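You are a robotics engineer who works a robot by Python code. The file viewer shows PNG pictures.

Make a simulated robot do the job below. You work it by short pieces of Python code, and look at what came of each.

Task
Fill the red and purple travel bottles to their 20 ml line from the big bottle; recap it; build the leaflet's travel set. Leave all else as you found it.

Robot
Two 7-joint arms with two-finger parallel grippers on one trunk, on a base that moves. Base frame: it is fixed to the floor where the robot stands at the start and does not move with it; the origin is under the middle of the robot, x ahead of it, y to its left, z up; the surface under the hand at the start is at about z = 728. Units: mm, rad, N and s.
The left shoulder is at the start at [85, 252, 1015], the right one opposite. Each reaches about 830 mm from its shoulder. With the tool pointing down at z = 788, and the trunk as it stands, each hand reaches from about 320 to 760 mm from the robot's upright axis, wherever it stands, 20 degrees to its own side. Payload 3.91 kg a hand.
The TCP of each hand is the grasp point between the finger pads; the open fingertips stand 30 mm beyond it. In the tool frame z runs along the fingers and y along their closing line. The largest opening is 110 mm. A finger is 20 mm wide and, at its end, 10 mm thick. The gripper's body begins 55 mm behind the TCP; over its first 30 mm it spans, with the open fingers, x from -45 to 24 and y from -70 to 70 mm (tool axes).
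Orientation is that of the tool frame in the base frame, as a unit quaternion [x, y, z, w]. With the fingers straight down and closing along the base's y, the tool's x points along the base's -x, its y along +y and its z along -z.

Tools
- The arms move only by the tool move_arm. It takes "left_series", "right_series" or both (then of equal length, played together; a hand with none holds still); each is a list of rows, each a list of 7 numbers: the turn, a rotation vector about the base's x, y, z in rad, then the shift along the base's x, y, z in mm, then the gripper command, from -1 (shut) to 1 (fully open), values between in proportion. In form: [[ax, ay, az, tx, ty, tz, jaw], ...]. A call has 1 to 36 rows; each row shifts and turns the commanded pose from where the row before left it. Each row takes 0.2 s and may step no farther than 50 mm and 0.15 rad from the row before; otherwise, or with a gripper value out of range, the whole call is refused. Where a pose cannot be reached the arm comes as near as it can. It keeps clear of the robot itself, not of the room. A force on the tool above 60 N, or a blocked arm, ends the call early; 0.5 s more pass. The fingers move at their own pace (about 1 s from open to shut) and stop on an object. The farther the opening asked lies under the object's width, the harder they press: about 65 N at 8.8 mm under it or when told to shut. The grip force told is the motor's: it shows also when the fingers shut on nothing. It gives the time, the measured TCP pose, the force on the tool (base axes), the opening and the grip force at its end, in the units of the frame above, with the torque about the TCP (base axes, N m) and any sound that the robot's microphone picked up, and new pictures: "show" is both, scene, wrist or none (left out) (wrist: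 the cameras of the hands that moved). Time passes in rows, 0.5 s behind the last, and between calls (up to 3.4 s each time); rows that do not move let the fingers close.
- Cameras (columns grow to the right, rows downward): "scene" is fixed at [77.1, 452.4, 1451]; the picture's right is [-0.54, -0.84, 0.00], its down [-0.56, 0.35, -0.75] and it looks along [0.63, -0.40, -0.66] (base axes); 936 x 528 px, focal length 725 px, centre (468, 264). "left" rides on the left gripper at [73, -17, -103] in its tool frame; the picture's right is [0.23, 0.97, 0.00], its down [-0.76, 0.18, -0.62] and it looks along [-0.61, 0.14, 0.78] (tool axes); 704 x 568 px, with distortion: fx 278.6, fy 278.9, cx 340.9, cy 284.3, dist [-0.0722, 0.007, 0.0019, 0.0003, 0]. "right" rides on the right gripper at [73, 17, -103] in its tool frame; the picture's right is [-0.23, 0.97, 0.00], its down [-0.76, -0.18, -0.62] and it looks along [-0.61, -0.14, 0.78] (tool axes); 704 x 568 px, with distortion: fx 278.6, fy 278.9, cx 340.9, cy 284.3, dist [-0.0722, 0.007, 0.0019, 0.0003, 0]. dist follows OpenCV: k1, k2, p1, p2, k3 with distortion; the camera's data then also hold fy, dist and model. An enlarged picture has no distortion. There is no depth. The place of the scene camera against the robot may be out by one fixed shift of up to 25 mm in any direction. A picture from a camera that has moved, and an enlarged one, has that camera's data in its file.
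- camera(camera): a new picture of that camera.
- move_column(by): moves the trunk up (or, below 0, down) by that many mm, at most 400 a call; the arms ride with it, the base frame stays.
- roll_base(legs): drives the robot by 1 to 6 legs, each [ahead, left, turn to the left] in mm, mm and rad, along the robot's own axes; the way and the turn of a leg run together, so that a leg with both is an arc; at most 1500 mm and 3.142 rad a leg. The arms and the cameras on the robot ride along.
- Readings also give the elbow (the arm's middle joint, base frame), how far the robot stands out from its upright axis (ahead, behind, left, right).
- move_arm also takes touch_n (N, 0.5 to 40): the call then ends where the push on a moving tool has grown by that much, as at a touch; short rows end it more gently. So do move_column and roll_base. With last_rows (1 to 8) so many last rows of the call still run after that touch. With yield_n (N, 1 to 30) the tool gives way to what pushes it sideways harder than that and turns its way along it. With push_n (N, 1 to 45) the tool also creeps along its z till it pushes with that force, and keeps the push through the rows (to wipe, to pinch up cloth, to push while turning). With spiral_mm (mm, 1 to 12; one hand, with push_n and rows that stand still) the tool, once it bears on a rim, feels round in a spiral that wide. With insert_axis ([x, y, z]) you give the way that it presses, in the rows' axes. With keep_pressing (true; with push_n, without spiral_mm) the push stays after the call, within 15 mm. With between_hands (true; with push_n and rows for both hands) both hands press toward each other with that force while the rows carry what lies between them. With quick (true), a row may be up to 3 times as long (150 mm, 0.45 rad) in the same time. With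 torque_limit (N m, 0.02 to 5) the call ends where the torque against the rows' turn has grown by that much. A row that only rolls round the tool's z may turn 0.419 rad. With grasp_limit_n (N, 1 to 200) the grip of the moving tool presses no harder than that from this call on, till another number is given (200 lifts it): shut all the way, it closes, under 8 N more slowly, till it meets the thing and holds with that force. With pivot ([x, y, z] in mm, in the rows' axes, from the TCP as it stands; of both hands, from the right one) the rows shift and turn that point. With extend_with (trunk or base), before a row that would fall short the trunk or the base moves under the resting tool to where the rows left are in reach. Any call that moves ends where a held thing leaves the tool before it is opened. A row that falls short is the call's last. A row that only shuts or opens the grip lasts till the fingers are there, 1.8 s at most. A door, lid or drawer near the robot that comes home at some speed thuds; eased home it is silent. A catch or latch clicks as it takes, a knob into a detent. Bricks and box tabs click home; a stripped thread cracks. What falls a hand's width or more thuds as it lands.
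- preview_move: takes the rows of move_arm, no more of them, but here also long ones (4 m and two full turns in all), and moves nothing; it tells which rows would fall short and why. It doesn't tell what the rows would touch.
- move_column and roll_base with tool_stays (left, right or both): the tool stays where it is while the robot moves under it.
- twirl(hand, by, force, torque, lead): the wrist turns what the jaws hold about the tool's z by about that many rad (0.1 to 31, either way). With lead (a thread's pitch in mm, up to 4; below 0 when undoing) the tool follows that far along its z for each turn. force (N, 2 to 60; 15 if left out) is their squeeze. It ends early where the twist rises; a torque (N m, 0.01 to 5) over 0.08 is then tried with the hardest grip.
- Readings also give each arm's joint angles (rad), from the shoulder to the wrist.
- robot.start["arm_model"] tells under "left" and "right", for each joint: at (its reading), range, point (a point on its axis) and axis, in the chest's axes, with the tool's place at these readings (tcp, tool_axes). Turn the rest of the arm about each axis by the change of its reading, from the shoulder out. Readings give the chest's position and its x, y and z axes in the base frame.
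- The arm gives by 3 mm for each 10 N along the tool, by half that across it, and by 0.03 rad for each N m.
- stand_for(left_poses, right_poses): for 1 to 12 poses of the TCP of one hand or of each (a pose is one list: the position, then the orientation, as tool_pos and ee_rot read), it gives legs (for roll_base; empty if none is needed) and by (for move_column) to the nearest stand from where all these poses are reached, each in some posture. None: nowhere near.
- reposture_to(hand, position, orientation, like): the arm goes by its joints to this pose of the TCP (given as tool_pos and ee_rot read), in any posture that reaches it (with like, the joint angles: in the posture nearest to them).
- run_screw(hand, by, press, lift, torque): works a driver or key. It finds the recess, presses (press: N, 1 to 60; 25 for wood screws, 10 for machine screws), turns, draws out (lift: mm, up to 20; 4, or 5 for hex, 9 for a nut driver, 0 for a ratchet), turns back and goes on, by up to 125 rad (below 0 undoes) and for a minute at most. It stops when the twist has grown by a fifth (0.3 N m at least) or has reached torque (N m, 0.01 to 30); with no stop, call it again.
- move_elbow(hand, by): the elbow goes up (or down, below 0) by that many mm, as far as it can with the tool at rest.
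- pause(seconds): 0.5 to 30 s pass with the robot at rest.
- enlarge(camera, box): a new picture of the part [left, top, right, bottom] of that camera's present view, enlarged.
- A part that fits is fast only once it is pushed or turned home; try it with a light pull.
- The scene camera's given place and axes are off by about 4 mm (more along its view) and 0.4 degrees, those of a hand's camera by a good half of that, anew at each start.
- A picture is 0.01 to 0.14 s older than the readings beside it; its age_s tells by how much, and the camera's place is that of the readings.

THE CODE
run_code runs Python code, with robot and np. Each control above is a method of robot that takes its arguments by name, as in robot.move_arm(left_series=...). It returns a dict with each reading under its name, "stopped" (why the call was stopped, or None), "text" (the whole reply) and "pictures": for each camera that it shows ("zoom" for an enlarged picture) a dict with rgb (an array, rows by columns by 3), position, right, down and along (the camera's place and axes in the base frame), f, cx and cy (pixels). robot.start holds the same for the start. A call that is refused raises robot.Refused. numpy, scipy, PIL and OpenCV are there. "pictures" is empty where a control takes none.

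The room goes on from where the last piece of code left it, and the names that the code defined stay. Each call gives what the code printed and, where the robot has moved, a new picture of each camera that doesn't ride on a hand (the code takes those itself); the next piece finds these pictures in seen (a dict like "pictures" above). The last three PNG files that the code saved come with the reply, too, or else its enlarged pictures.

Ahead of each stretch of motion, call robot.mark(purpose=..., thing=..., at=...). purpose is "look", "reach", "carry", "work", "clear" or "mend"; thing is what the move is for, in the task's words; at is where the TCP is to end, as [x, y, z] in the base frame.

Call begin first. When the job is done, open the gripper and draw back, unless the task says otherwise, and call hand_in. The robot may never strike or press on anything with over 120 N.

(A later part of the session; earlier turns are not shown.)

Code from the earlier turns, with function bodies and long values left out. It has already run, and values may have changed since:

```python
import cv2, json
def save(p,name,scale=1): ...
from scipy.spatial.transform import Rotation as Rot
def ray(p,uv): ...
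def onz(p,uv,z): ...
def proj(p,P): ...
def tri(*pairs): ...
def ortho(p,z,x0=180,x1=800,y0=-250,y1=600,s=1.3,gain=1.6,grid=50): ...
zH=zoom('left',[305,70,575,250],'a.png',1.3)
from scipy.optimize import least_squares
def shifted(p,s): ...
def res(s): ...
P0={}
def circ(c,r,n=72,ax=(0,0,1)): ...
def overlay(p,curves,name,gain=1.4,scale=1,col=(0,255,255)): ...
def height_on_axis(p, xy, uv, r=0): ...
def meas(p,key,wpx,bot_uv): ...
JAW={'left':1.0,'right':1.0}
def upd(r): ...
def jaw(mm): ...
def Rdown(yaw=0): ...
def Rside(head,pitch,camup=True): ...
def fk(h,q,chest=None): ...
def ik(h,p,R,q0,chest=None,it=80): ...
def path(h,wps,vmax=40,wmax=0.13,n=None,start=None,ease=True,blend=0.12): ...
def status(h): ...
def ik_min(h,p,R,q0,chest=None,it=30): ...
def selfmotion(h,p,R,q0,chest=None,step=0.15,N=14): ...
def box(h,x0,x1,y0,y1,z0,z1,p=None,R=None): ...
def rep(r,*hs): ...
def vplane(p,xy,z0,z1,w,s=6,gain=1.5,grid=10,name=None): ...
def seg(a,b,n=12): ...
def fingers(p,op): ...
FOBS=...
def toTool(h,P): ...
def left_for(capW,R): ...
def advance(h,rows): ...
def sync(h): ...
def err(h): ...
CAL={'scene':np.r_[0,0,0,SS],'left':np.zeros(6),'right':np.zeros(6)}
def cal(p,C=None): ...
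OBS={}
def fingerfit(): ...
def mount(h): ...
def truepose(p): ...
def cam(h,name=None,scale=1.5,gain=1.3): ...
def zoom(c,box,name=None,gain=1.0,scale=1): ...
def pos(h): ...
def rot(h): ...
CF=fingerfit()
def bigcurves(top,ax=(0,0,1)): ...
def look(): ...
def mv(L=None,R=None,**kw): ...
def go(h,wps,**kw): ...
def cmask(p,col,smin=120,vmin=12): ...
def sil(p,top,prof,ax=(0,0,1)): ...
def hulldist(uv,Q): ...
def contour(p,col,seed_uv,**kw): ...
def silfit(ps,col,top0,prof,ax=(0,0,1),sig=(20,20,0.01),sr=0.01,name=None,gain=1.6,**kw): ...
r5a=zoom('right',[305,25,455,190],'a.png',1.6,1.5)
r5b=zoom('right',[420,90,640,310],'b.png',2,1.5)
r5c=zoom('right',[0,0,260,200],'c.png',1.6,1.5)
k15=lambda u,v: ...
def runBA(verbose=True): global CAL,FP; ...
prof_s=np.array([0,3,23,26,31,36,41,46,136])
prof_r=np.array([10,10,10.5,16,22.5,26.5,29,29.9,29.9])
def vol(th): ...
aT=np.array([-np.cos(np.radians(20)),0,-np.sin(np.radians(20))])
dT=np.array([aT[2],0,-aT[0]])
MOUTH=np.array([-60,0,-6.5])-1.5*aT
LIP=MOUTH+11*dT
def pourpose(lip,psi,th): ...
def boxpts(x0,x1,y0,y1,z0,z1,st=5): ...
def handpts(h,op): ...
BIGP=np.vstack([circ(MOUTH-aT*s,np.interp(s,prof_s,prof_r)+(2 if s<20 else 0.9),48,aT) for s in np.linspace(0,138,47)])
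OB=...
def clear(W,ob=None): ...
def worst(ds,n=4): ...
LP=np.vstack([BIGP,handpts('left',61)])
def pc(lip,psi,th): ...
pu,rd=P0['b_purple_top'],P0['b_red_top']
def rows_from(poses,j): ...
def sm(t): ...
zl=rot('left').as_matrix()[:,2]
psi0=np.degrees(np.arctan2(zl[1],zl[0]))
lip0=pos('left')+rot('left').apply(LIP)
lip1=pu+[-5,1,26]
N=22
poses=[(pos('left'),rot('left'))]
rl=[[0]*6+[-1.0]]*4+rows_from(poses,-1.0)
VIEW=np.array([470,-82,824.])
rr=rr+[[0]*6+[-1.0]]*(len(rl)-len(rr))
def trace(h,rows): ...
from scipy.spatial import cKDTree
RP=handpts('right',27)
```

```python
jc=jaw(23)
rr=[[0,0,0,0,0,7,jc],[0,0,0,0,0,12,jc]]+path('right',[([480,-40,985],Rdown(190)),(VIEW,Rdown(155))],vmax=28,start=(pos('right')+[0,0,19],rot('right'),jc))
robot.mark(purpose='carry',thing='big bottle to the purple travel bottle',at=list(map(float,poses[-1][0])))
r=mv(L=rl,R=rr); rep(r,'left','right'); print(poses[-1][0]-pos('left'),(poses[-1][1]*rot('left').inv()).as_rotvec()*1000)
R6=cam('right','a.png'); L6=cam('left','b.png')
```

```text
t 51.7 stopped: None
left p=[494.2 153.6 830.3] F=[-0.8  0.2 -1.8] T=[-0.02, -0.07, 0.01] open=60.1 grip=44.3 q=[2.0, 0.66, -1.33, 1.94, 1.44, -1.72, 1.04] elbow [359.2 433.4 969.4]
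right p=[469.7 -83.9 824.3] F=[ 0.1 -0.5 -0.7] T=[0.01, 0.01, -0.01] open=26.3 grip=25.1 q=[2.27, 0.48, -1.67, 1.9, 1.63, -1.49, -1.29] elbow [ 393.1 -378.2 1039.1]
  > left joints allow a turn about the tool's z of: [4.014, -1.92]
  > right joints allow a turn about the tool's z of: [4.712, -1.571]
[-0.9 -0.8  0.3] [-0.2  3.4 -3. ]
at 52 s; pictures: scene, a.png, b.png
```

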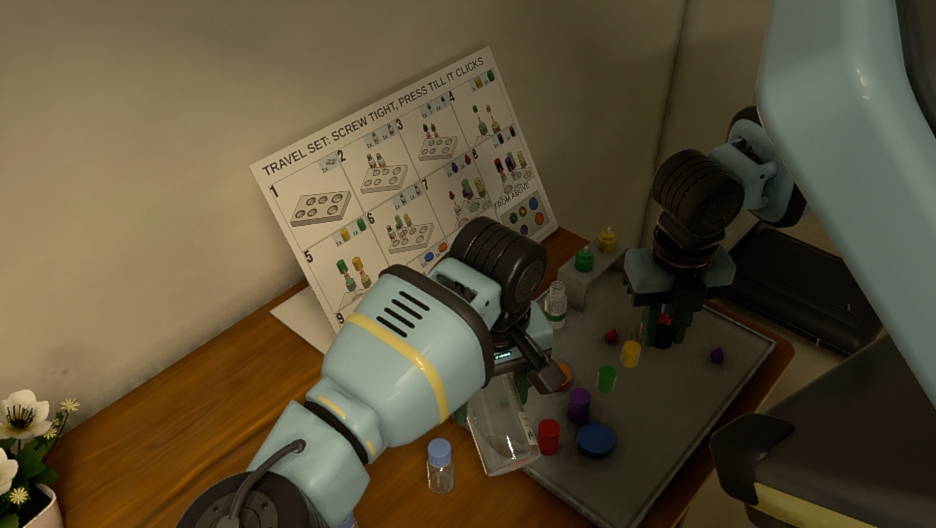

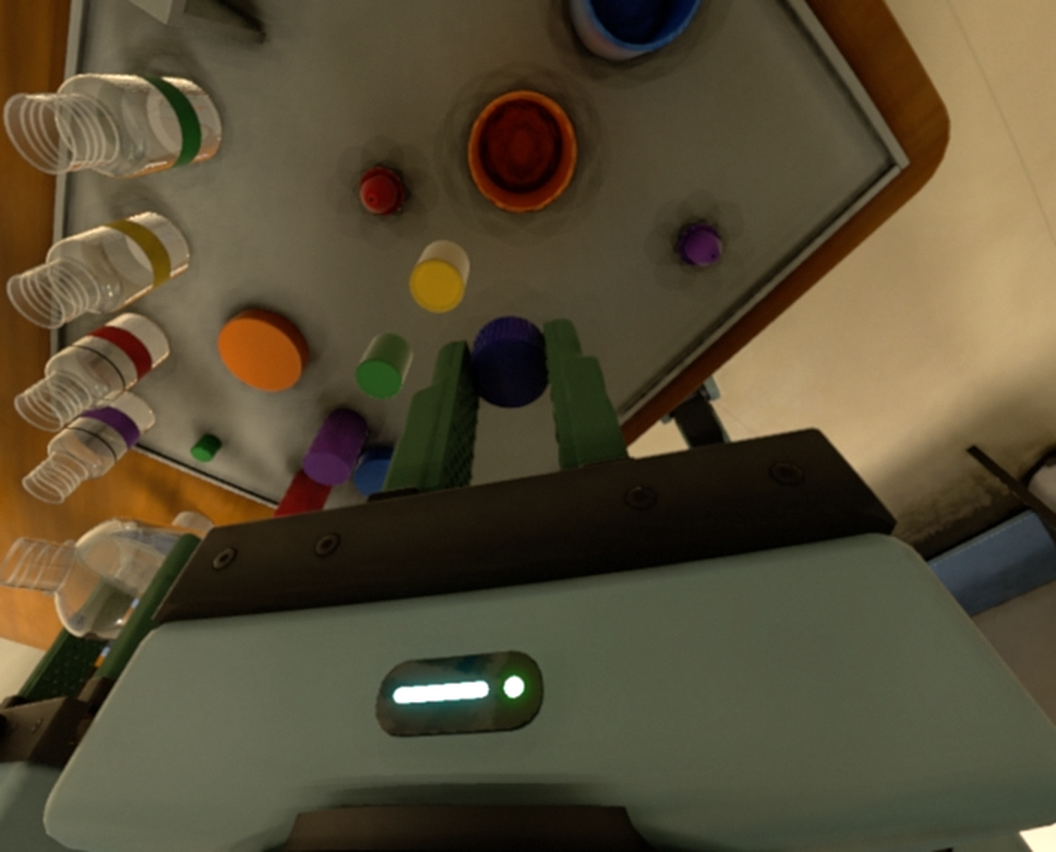

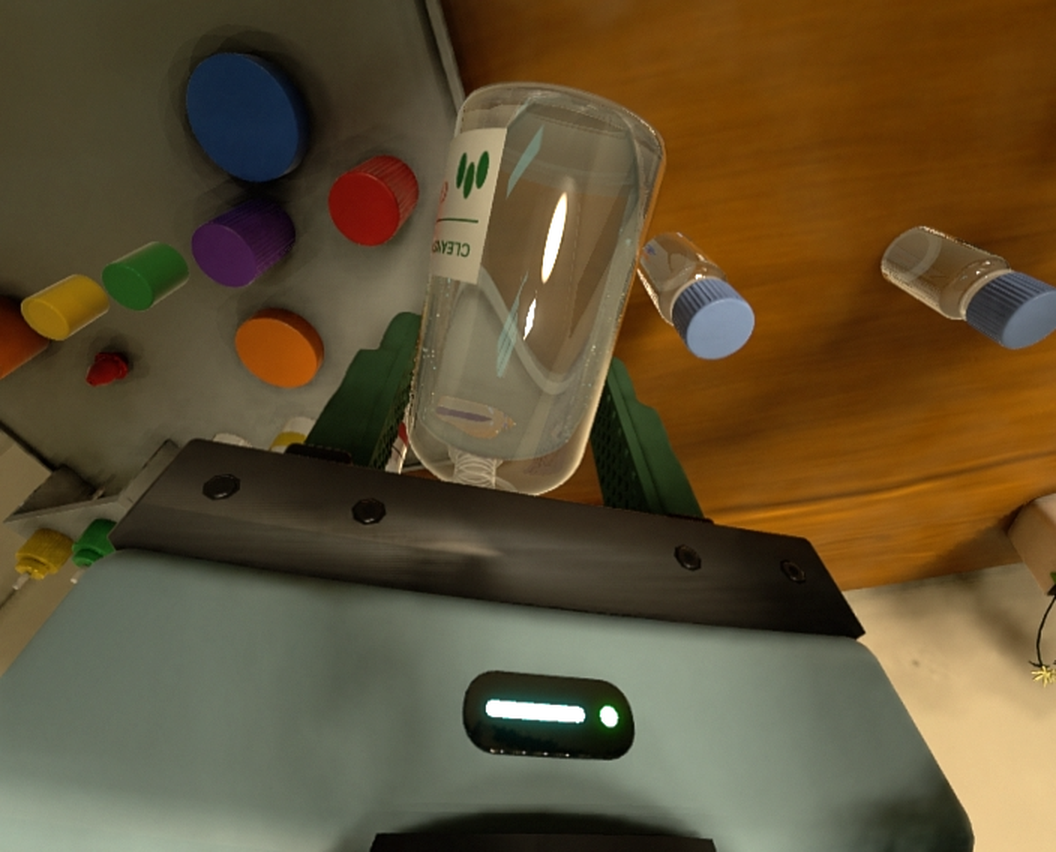

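```python
def neckcurves(m,ax): return [circ(m,11.3,36,ax),circ(m-ax*20,14,36,ax),circ(m-ax*46,30.7,60,ax)]
def small(top): return [circ(top,9.6,36),circ(top-[0,0,31],14.2,48)]
r6=zoom('right',[0,250,125,420]); l6=zoom('left',[260,260,380,345])
mW=pos('left')+rot('left').apply(MOUTH); aW=rot('left').apply(aT); print(mW,np.degrees(np.arccos(aW[2])))
overlay(cal(r6),neckcurves(mW,aW)+small(pu)+small(rd),'a.png',1.7,1.6)
overlay(cal(l6),neckcurves(mW,aW)+small(pu),'b.png',1.5,1.3)
r6j=zoom('right',[340,0,500,100],'c.png',2.5)
```

```text
[551.3 141.6 838.5] 67.81128746625252
at 52 s; pictures: a.png, b.png, c.png
```

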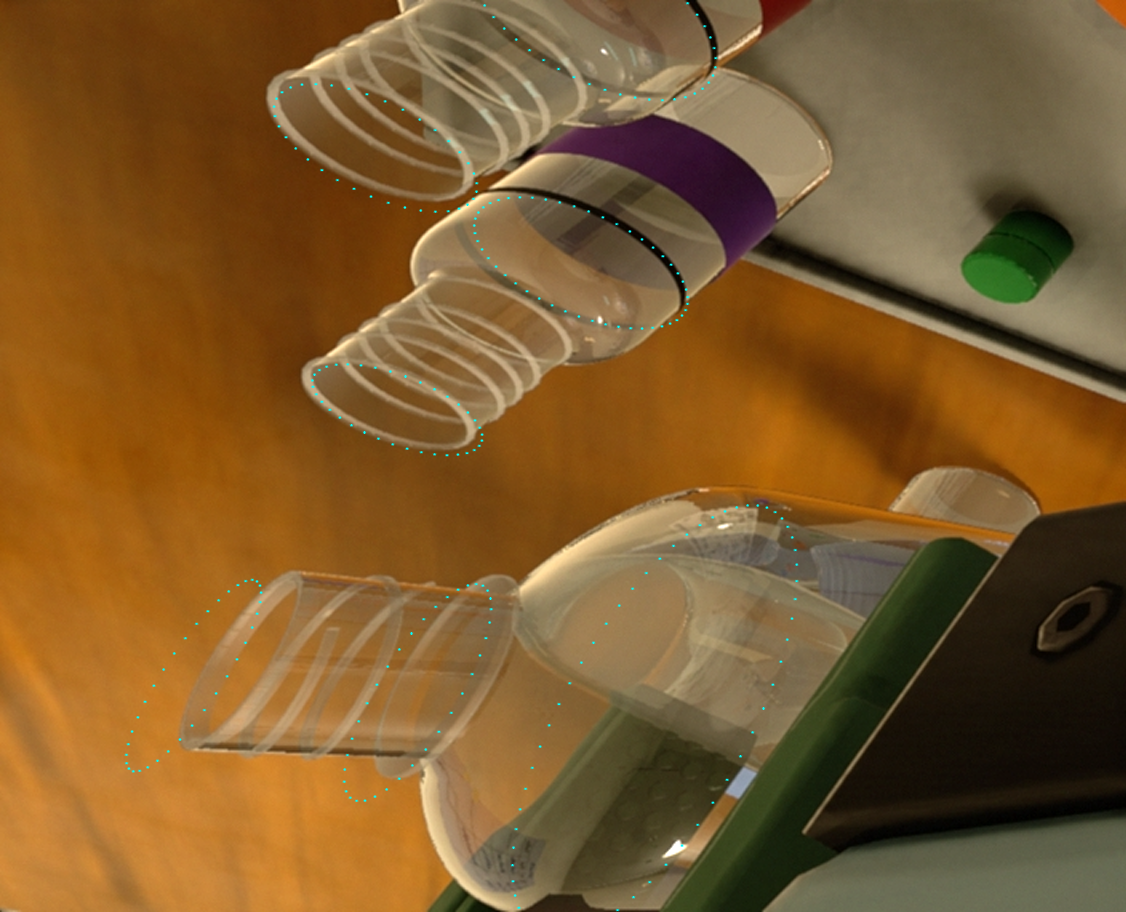

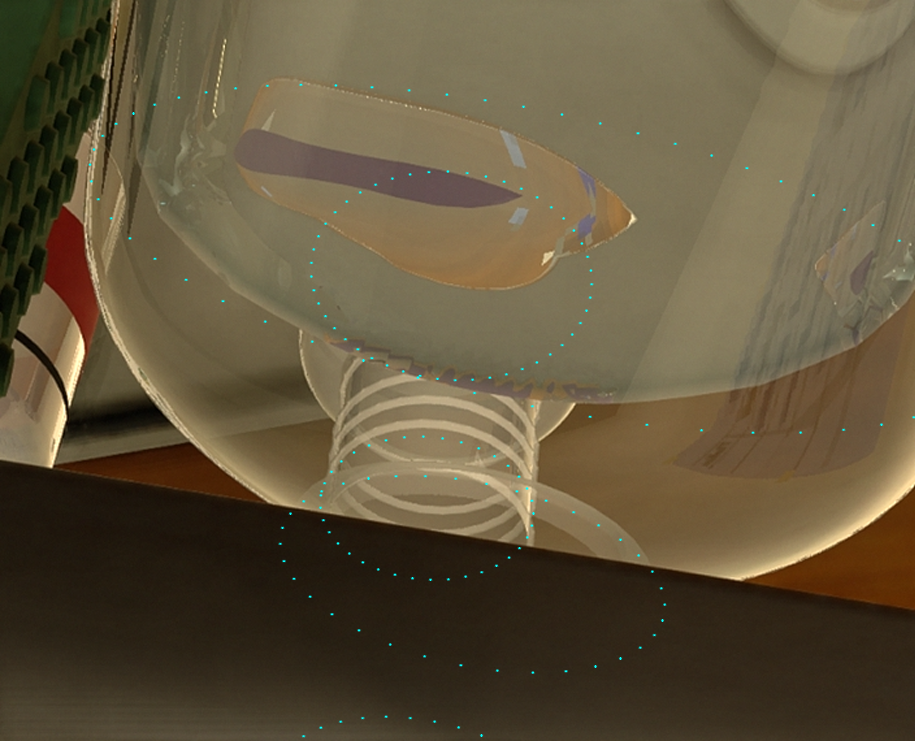

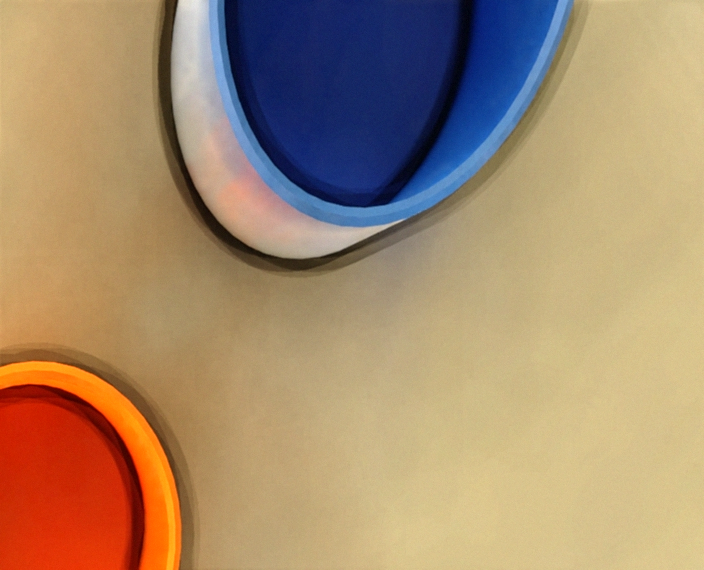

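```python
def onplane(p,uv,P,n):
    o,d=ray(p,uv); return o+d*np.dot(np.array(P)-o,n)/np.dot(d,n)
ny=rot('left').apply([0,1,0]); c6=cal(r6)
m_obs=onplane(c6,(242/1.6,660/1.6),pos('left'),ny); p_obs=onplane(c6,(390/1.6,402/1.6),pu,ny)
print('mouth',m_obs,mW,'purple',p_obs,pu,'lateral of purple from bottle plane',np.dot(pu-pos('left'),ny))
dv=pu-p_obs
print('mouth in tool',toTool('left',m_obs+dv),MOUTH)
for uv in [(298,574),(186,745),(505,577),(385,775)]: print(toTool('left',onplane(c6,(uv[0]/1.6,uv[1]/1.6),pos('left'),ny)+dv))
def planeview(p,O,e1,e2,w,h,s=8,gain=1.6,grid=5,name=None):
    a=np.arange(w[0],w[1],1/s); b=np.arange(h[1],h[0],-1/s); Bm,A=np.meshgrid(b,a,indexing='ij')
    P=np.array(O)+A.reshape(-1,1)*e1+Bm.reshape(-1,1)*e2
    uv=proj(p,P).reshape(A.shape+(2,)).astype(np.float32)
    im=np.clip(cv2.remap(np.asarray(p['rgb']),uv[...,0],uv[...,1],cv2.INTER_CUBIC)*float(gain),0,255).astype(np.uint8)
    if grid:
        for zz in np.arange(np.ceil(h[0]/grid)*grid,h[1],grid):
            r=int(round((h[1]-zz)*s))
            if r<im.shape[0]: im[r,::(2 if zz==0 else 6)]=(0,255,255); cv2.putText(im,'%g'%zz,(2,r-2),0,0.38,(0,255,255),1)
        for aa in np.arange(np.ceil(w[0]/grid)*grid,w[1],grid):
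            c=int(round((aa-w[0])*s))
            if c<im.shape[1]: im[::(2 if aa==0 else 6),c]=(0,255,255); cv2.putText(im,'%g'%aa,(c+2,12),0,0.38,(0,255,255),1)
    if name: save(im,name)
    return im
ex=np.array([np.cos(np.radians(-12)),np.sin(np.radians(-12)),0]); Z=np.array([0,0,1.])
planeview(c6,p_obs,ex,Z,(-70,30),(-60,60),name='a.png',grid=10);
```

```text
mouth [548.9 142.1 835.5] [551.3 141.6 838.5] purple [560.8 138.5 801.9] [559.4 138.8 802.4] lateral of purple from bottle plane -1.098813892303408
mouth in tool [-54.7  -0.   -3.6] [-58.6   0.   -6. ]
[-57.5  -0.    7.3]
[-52.1  -0.  -13.7]
[-40.2  -0.   16.8]
[-34.1  -0.   -9.9]
at 52 s; pictures: a.png
```

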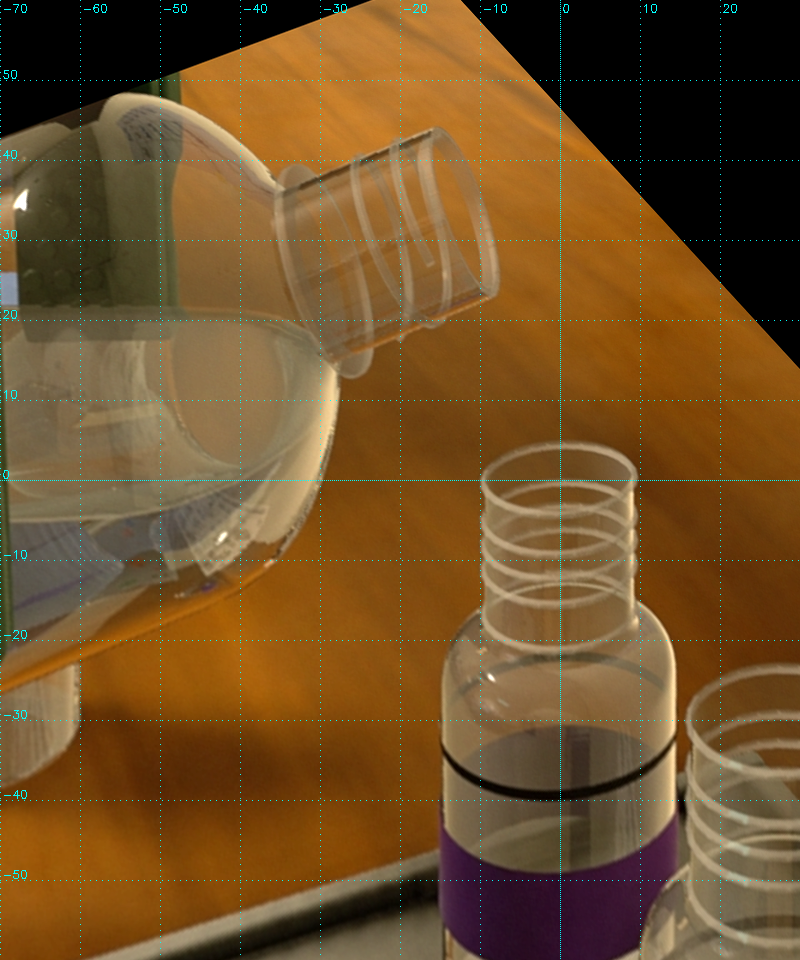

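```python
MOUTH=np.array([-54.7,0,-3.6]); LIP=MOUTH+10*dT
prof_s=np.array([0,3,19,22,27,32,37,42,132]); prof_r=np.array([9.2,9.2,9.5,16,22.5,26.5,29,29.9,29.9])
BIGP=np.vstack([circ(MOUTH-aT*s,np.interp(s,prof_s,prof_r)+(1.8 if 3<s<15 else 4 if 15<=s<19 else 0.9),48,aT) for s in np.linspace(0,134,68)]); LP=np.vstack([BIGP,handpts('left',61)])
def tilt_now(): return float(np.degrees(np.arccos(rot('left').apply(aT)[2])))
def lip_now(): return pos('left')+rot('left').apply(LIP)
print(lip_now()-pu,tilt_now())
PS={'lip':lip_now(),'psi':-12.0,'th':tilt_now()}
def pour_rows(keys):
    """keys: list of (lip, psi, th, rows)"""
    poses=[pourpose(PS['lip'],PS['psi'],PS['th'])]; cur=(PS['lip'],PS['psi'],PS['th'])
    for lip,psi,th,n in keys:
        lip=cur[0] if lip is None else np.array(lip,float); psi=cur[1] if psi is None else psi
        for t in np.linspace(0,1,n+1)[1:]:
            s=sm(t); poses.append(pourpose(cur[0]+(lip-cur[0])*s,cur[1]+(psi-cur[1])*s,cur[2]+(th-cur[2])*s))
        cur=(lip,psi,th)
    return rows_from(poses,-1.0),poses,cur
def pour(keys,check=True):
    rows,poses,cur=pour_rows(keys)
    if check: print('clear',worst([clear(R.apply(LP)+p) for p,R in poses[::2]+poses[-1:]]))
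    r=mv(L=rows); PS.update(lip=cur[0],psi=cur[1],th=cur[2]); return r
tl=pu-2.5*ex+0.4*ny+[0,0,6]
robot.mark(purpose='work',thing='pour into the purple travel bottle',at=list(map(float,pourpose(tl,-12,79)[0])))
r=pour([(tl,None,75,9)]); rep(r,'left'); print(lip_now()-pu,tilt_now())
r7=zoom('right',[0,250,125,400]); planeview(cal(r7),p_obs,ex,Z,(-60,30),(-75,40),name='a.png',grid=10)
l7=zoom('left',[260,260,380,345],'b.png',1.5)
```

```text
[-8.1  2.8 24.3] 67.81128746625252
clear [('purple', 2.9), ('purple_body', 11.6), ('tray', 12.7), ('dec1', 19.7)]
t 53.8 stopped: None
left p=[500.8 151.1 818. ] F=[-0.3  0.9 -2.1] T=[-0.02, -0.04, -0.02] open=60.2 grip=45.0 q=[1.99, 0.6, -1.34, 1.81, 1.52, -1.77, 0.98] elbow [368.9 414.  961.9]
  > left joints allow a turn about the tool's z of: [3.84, -1.92]
[-2.5  0.4  4.7] 75.0652280280694
at 54 s; pictures: scene, a.png, b.png
```

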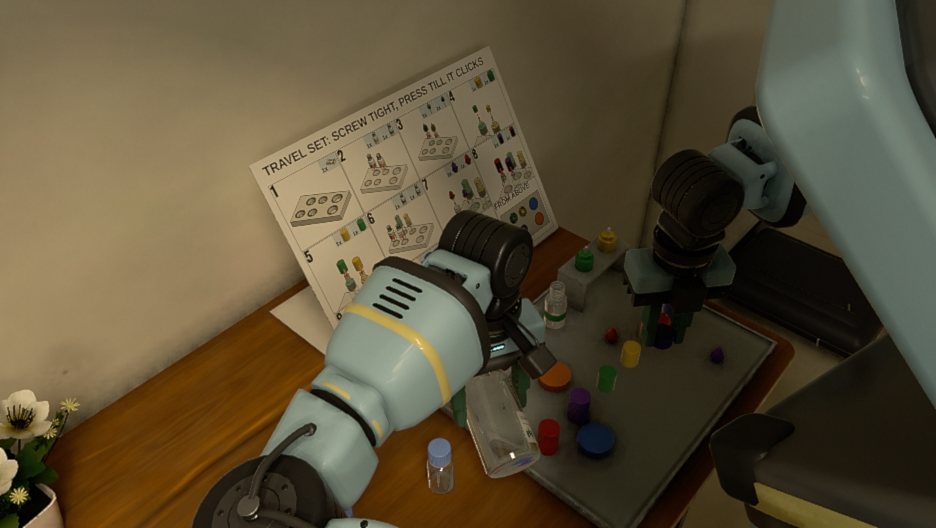

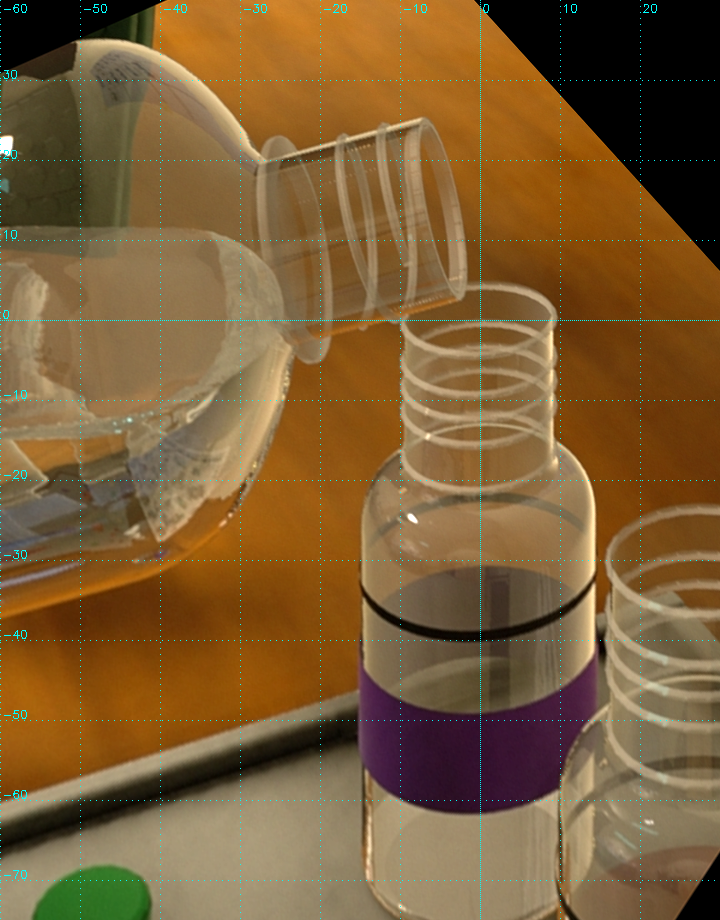

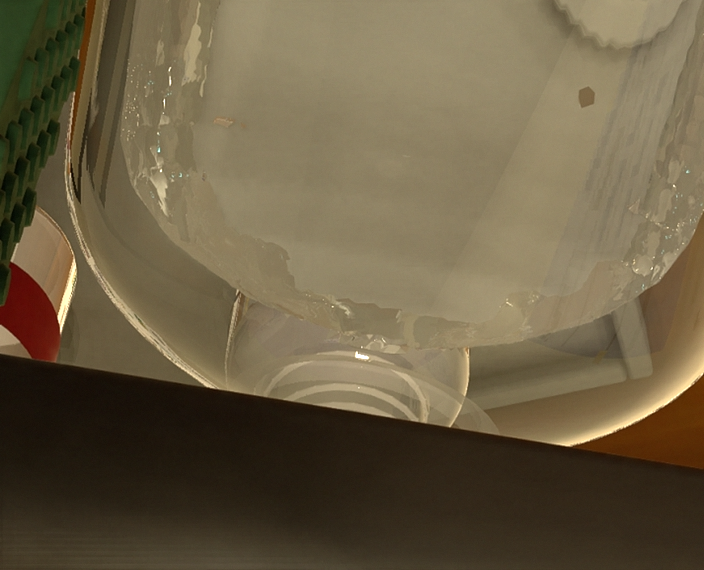

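```python
def view(name,box=(0,250,125,400),O=None,e=None):
    p=zoom('right',box); planeview(cal(p),p_obs if O is None else O,ex if e is None else e,Z,(-45,25),(-80,28),name=name,grid=0,s=8); return p
r=pour([(tl+[0,0,1.2],None,79.3,8)],check=False); rep(r,'left'); print(tilt_now())
r8=view('a.png')
```

```text
t 56.3 stopped: None
left p=[500.6 150.6 825.3] F=[ 0.7 -0.3 -2.9] T=[-0.03, -0.03, -0.04] open=60.2 grip=44.9 q=[2.05, 0.58, -1.41, 1.74, 1.61, -1.77, 0.96] elbow [376.4 410.5 982.5]
  > left joints allow a turn about the tool's z of: [3.84, -2.094]
79.3651597150012
at 56 s; pictures: scene, a.png
```

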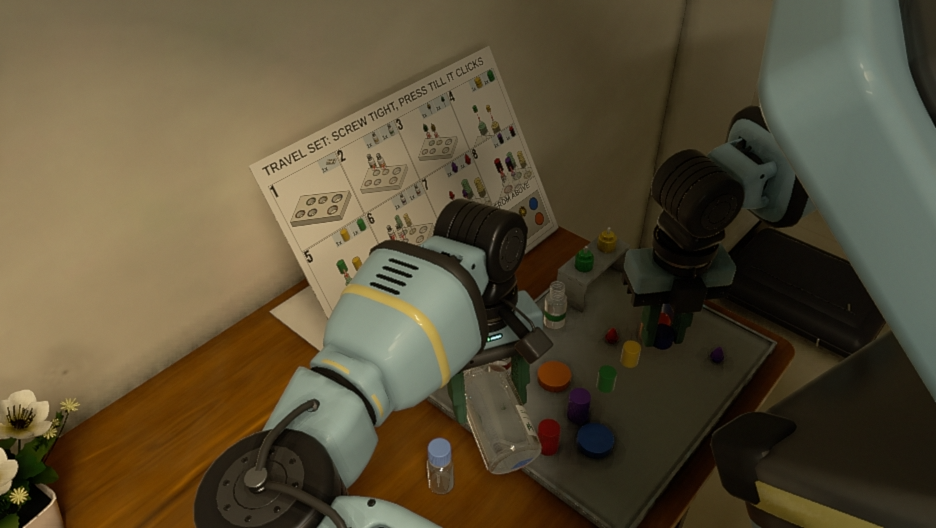

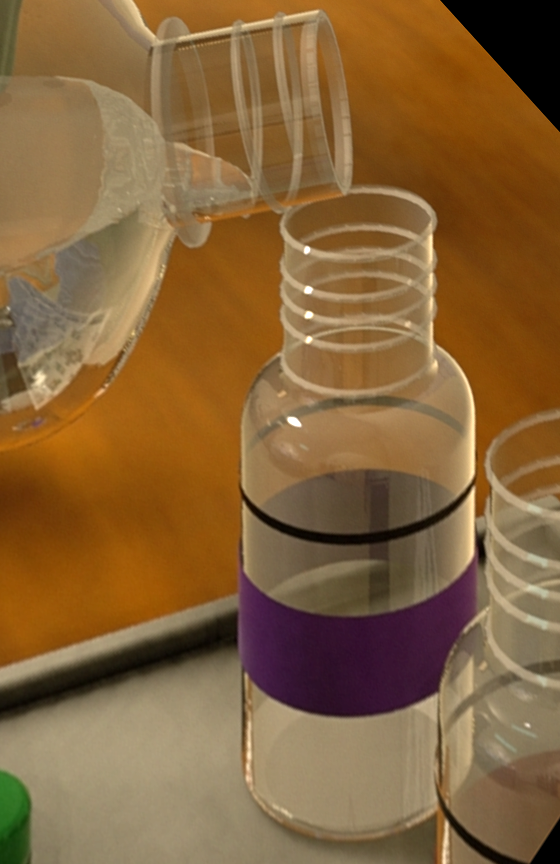

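```python
r=pour([(None,None,81.5,7)],check=False); rep(r,'left'); print(tilt_now())
r8=view('a.png')
```

```text
t 58.4 stopped: None
left p=[502.4 150.4 827. ] F=[-0.4  0.8 -2.2] T=[-0.03, 0.0, -0.01] open=60.2 grip=43.8 q=[2.05, 0.56, -1.41, 1.7, 1.64, -1.8, 0.94] elbow [378.8 402.9 983.5]
  > left joints allow a turn about the tool's z of: [3.84, -2.094]
81.68194060685903
at 58 s; pictures: scene, a.png
```

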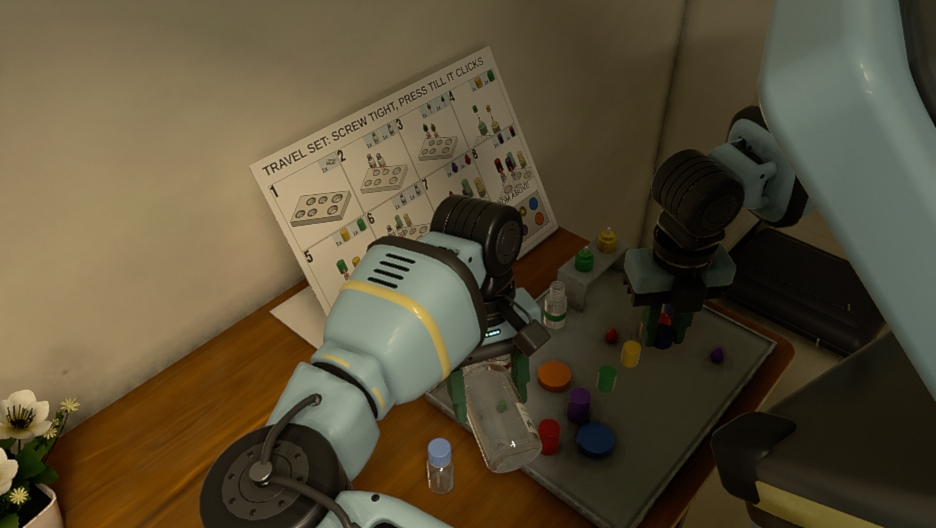

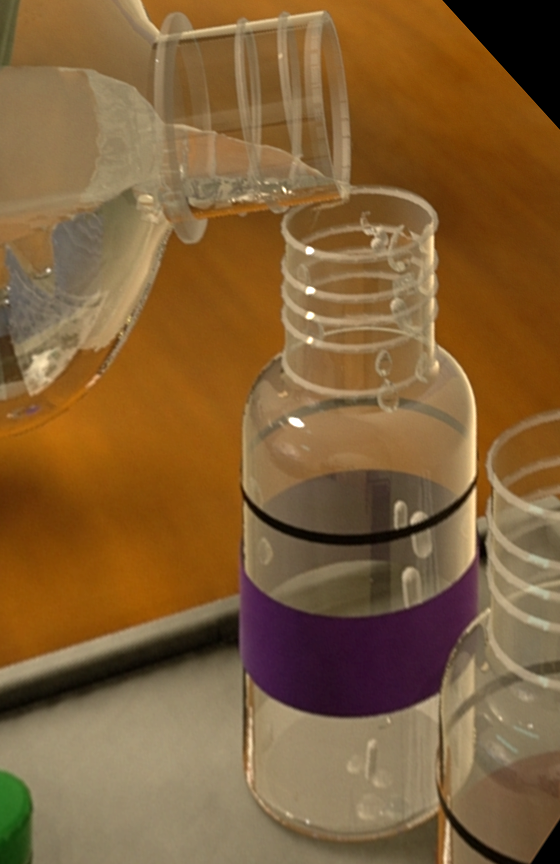

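```python
def vimg(box=(0,250,125,400),O=None,e=None,s=7):
    p=zoom('right',box); return planeview(cal(p),p_obs if O is None else O,ex if e is None else e,Z,(-30,22),(-82,20),grid=0,s=s)
i1=vimg()
r=upd(robot.pause(seconds=1.0)); print(r['clock'])
i2=vimg()
save(np.hstack([i1,i2]),'a.png')
```

```text
63.0
at 63 s; pictures: scene, a.png
```

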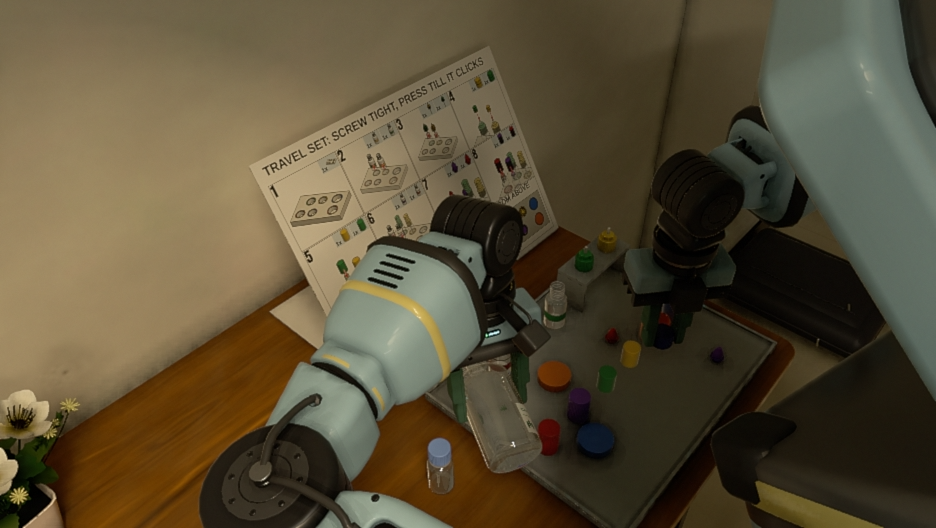

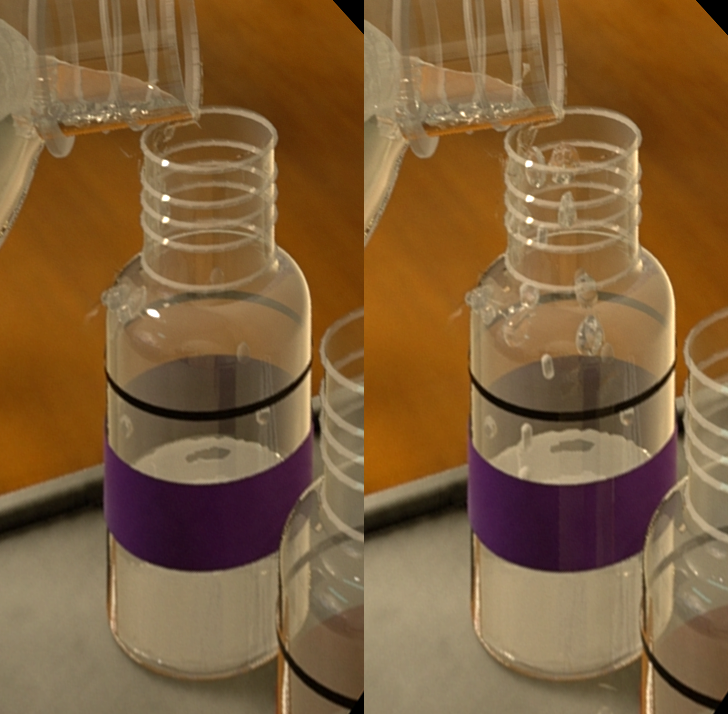

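```python
r9=zoom('right',[0,250,125,400]); planeview(cal(r9),p_obs,ex,Z,(-45,30),(-95,20),grid=0,s=8,name='a.png')
r9b=zoom('right',[40,240,170,350],'b.png',1.8,1.4)
```

```text
at 67 s; pictures: a.png, b.png
```

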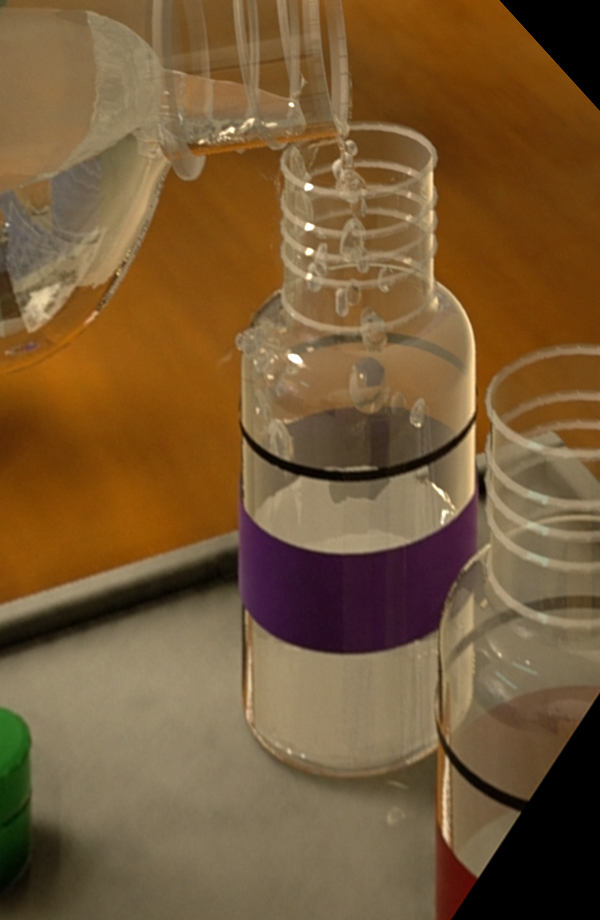

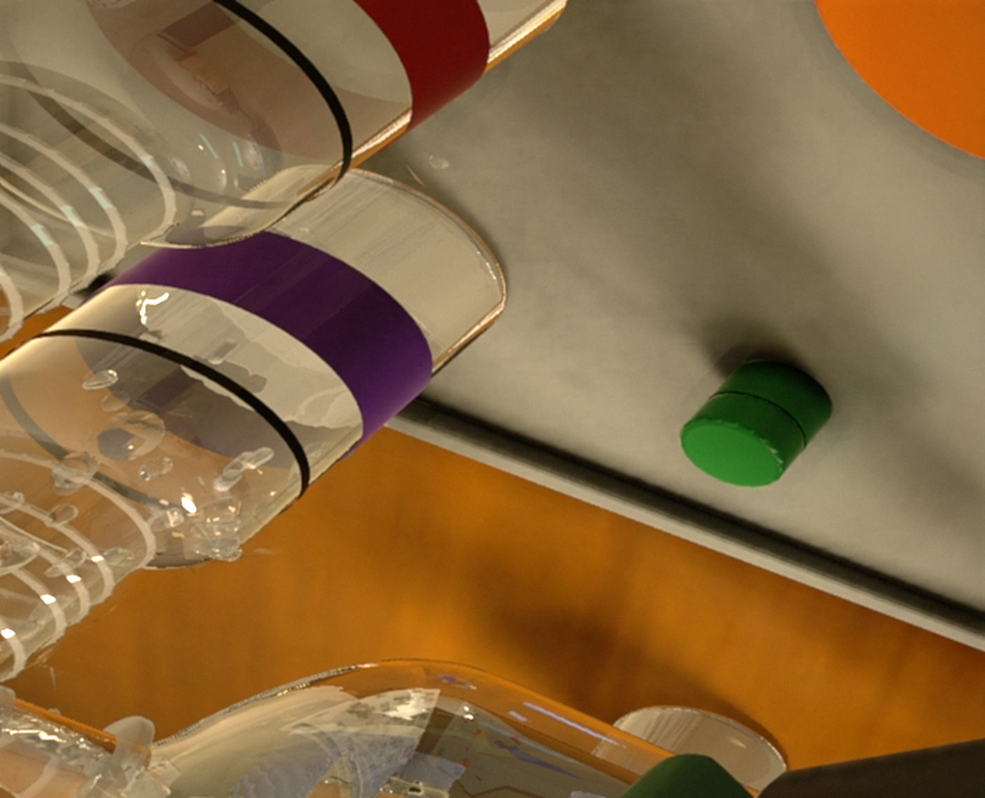

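```python
tl2=PS['lip']+1.5*ex+[0,0,-0.5]
r=pour([(tl2,None,82.5,3),(None,None,82.5,11),(tl2+[0,0,0.5],None,80.0,4),(None,None,80.0,3)],check=False); rep(r,'left'); print(tilt_now())
r9=zoom('right',[0,250,125,400]); planeview(cal(r9),p_obs,ex,Z,(-45,30),(-95,20),grid=0,s=8,name='a.png');
```

```text
t 74.8 stopped: None
left p=[502.4 152.3 825.8] F=[ 0.   0.6 -1.7] T=[0.01, -0.05, -0.02] open=60.2 grip=44.0 q=[2.1, 0.58, -1.48, 1.72, 1.66, -1.74, 0.95] elbow [381.7 410.5 992.6]
  > left joints allow a turn about the tool's z of: [3.84, -2.094]
80.36306211548977
at 75 s; pictures: scene, a.png
```

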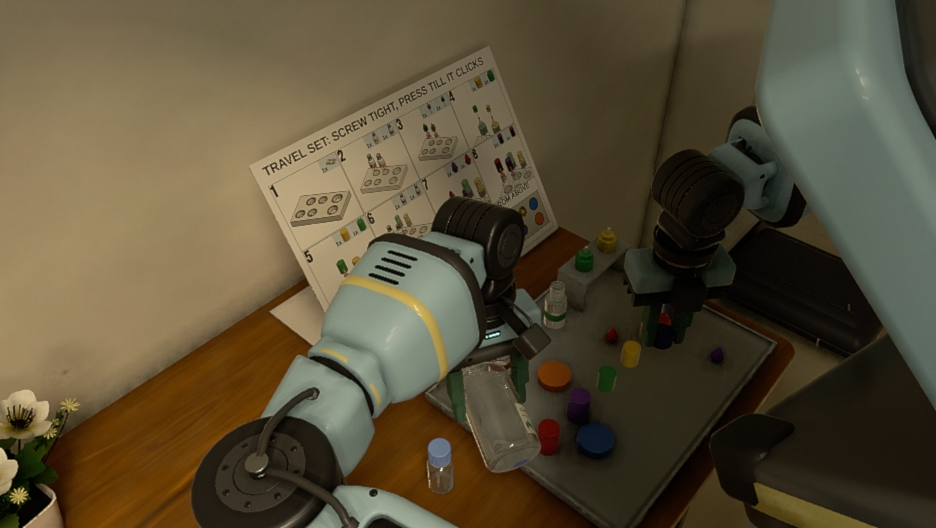

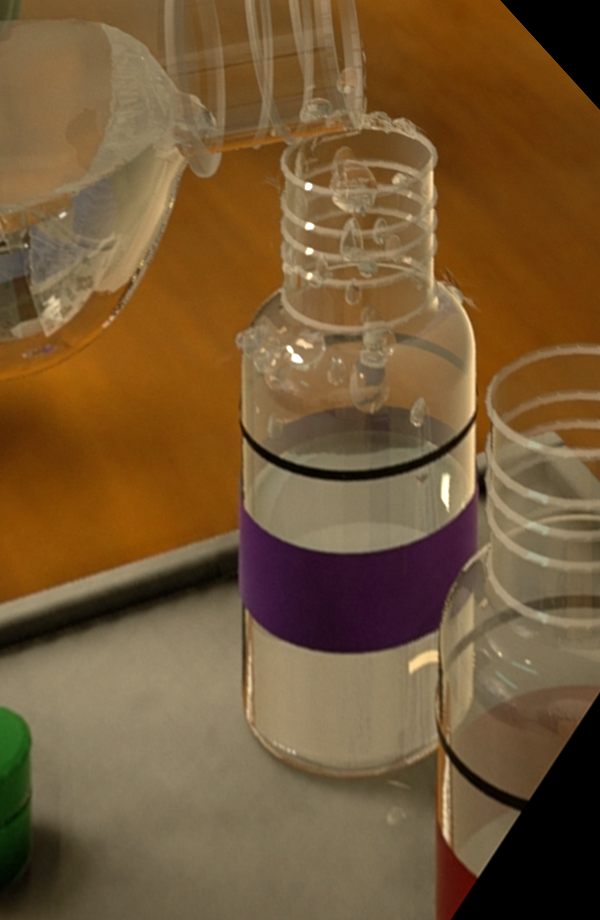

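```python
r9=zoom('right',[0,250,125,400]); planeview(cal(r9),p_obs,ex,Z,(-35,25),(-60,30),grid=5,s=11,name='a.png');
l9=zoom('left',[250,230,400,345],'b.png',1.5,1.3)
r9b=zoom('right',[0,230,170,380],'c.png',1.8,1.4)
print(lip_now()-pu,PS)
```

```text
[-2.   1.9  7.2] {'lip': array([558.5, 139.4, 809.6]), 'psi': -12.0, 'th': 80.0}
at 75 s; pictures: a.png, b.png, c.png
```

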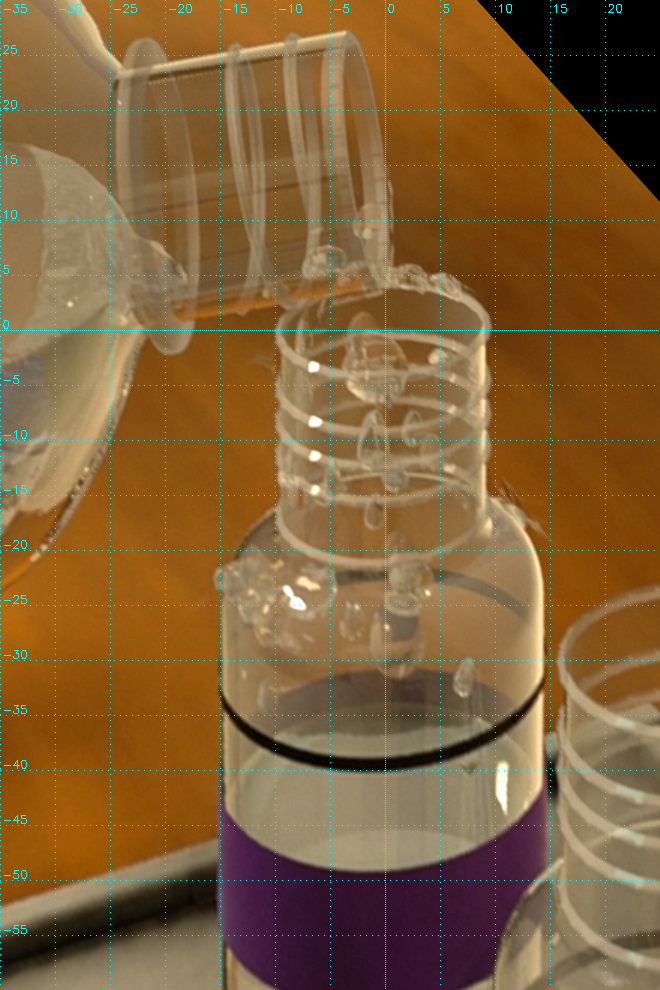

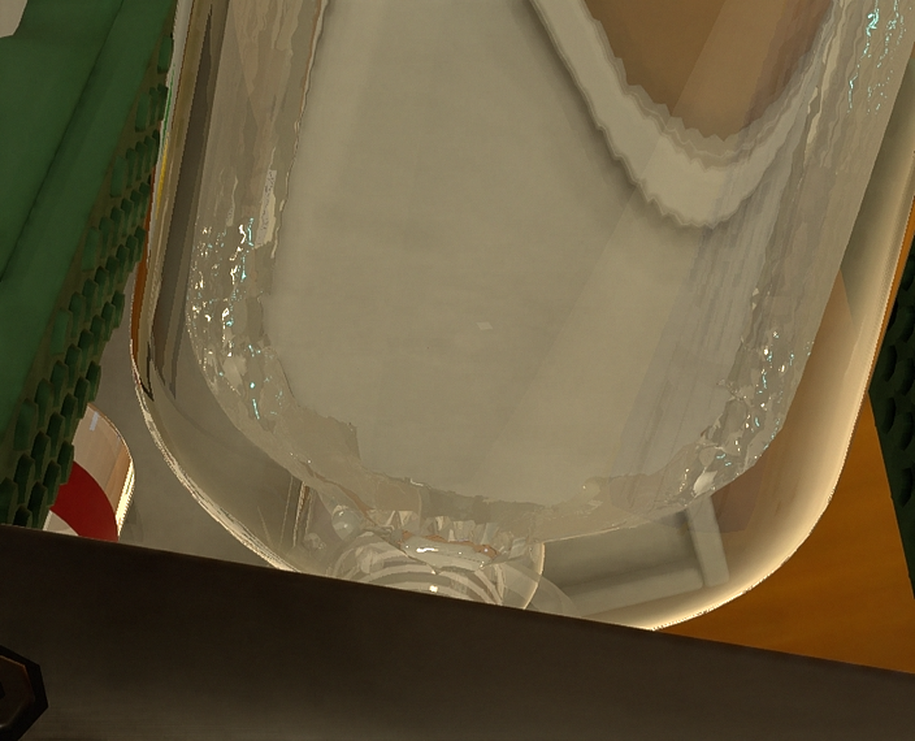

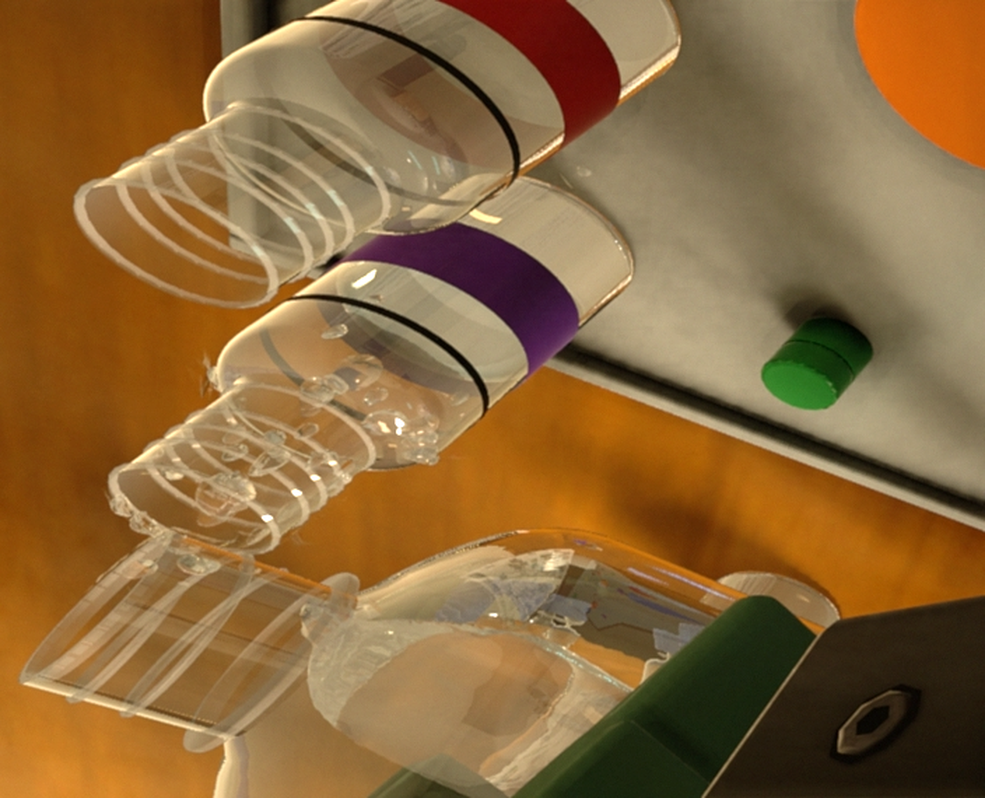

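```python
for uv in [(303/1.3,490/1.3),(545/1.3,565/1.3)]: print(toTool('left',onz(cal(l9,CF),uv,780)))
tl3=PS['lip']-1.5*ex-1.2*ny+[0,0,-1.7]
ims=[]
r=pour([(tl3,None,82.9,4)],check=False); print(r['clock'],tilt_now()); ims.append(vimg(s=5))
for i in range(3):
    r=upd(robot.pause(seconds=0.5)); print(r['clock']); ims.append(vimg(s=5))
    if r['clock']>78.6: break
r=pour([(tl3+[0,0,0.5],None,80.5,3),(None,None,80.5,3)],check=False); print(r['clock'],tilt_now()); ims.append(vimg(s=5))
save(np.hstack(ims),'b.png')
r9=zoom('right',[0,250,125,400]); planeview(cal(r9),p_obs,ex,Z,(-35,25),(-60,30),grid=5,s=11,name='a.png');
```

```text
[-60.3 -13.8  35.5]
[-64.9  15.1  34.7]
76.1 82.89596684547368
76.7
77.2
77.8
79.1 80.65855540711672
at 79 s; pictures: scene, b.png, a.png
```

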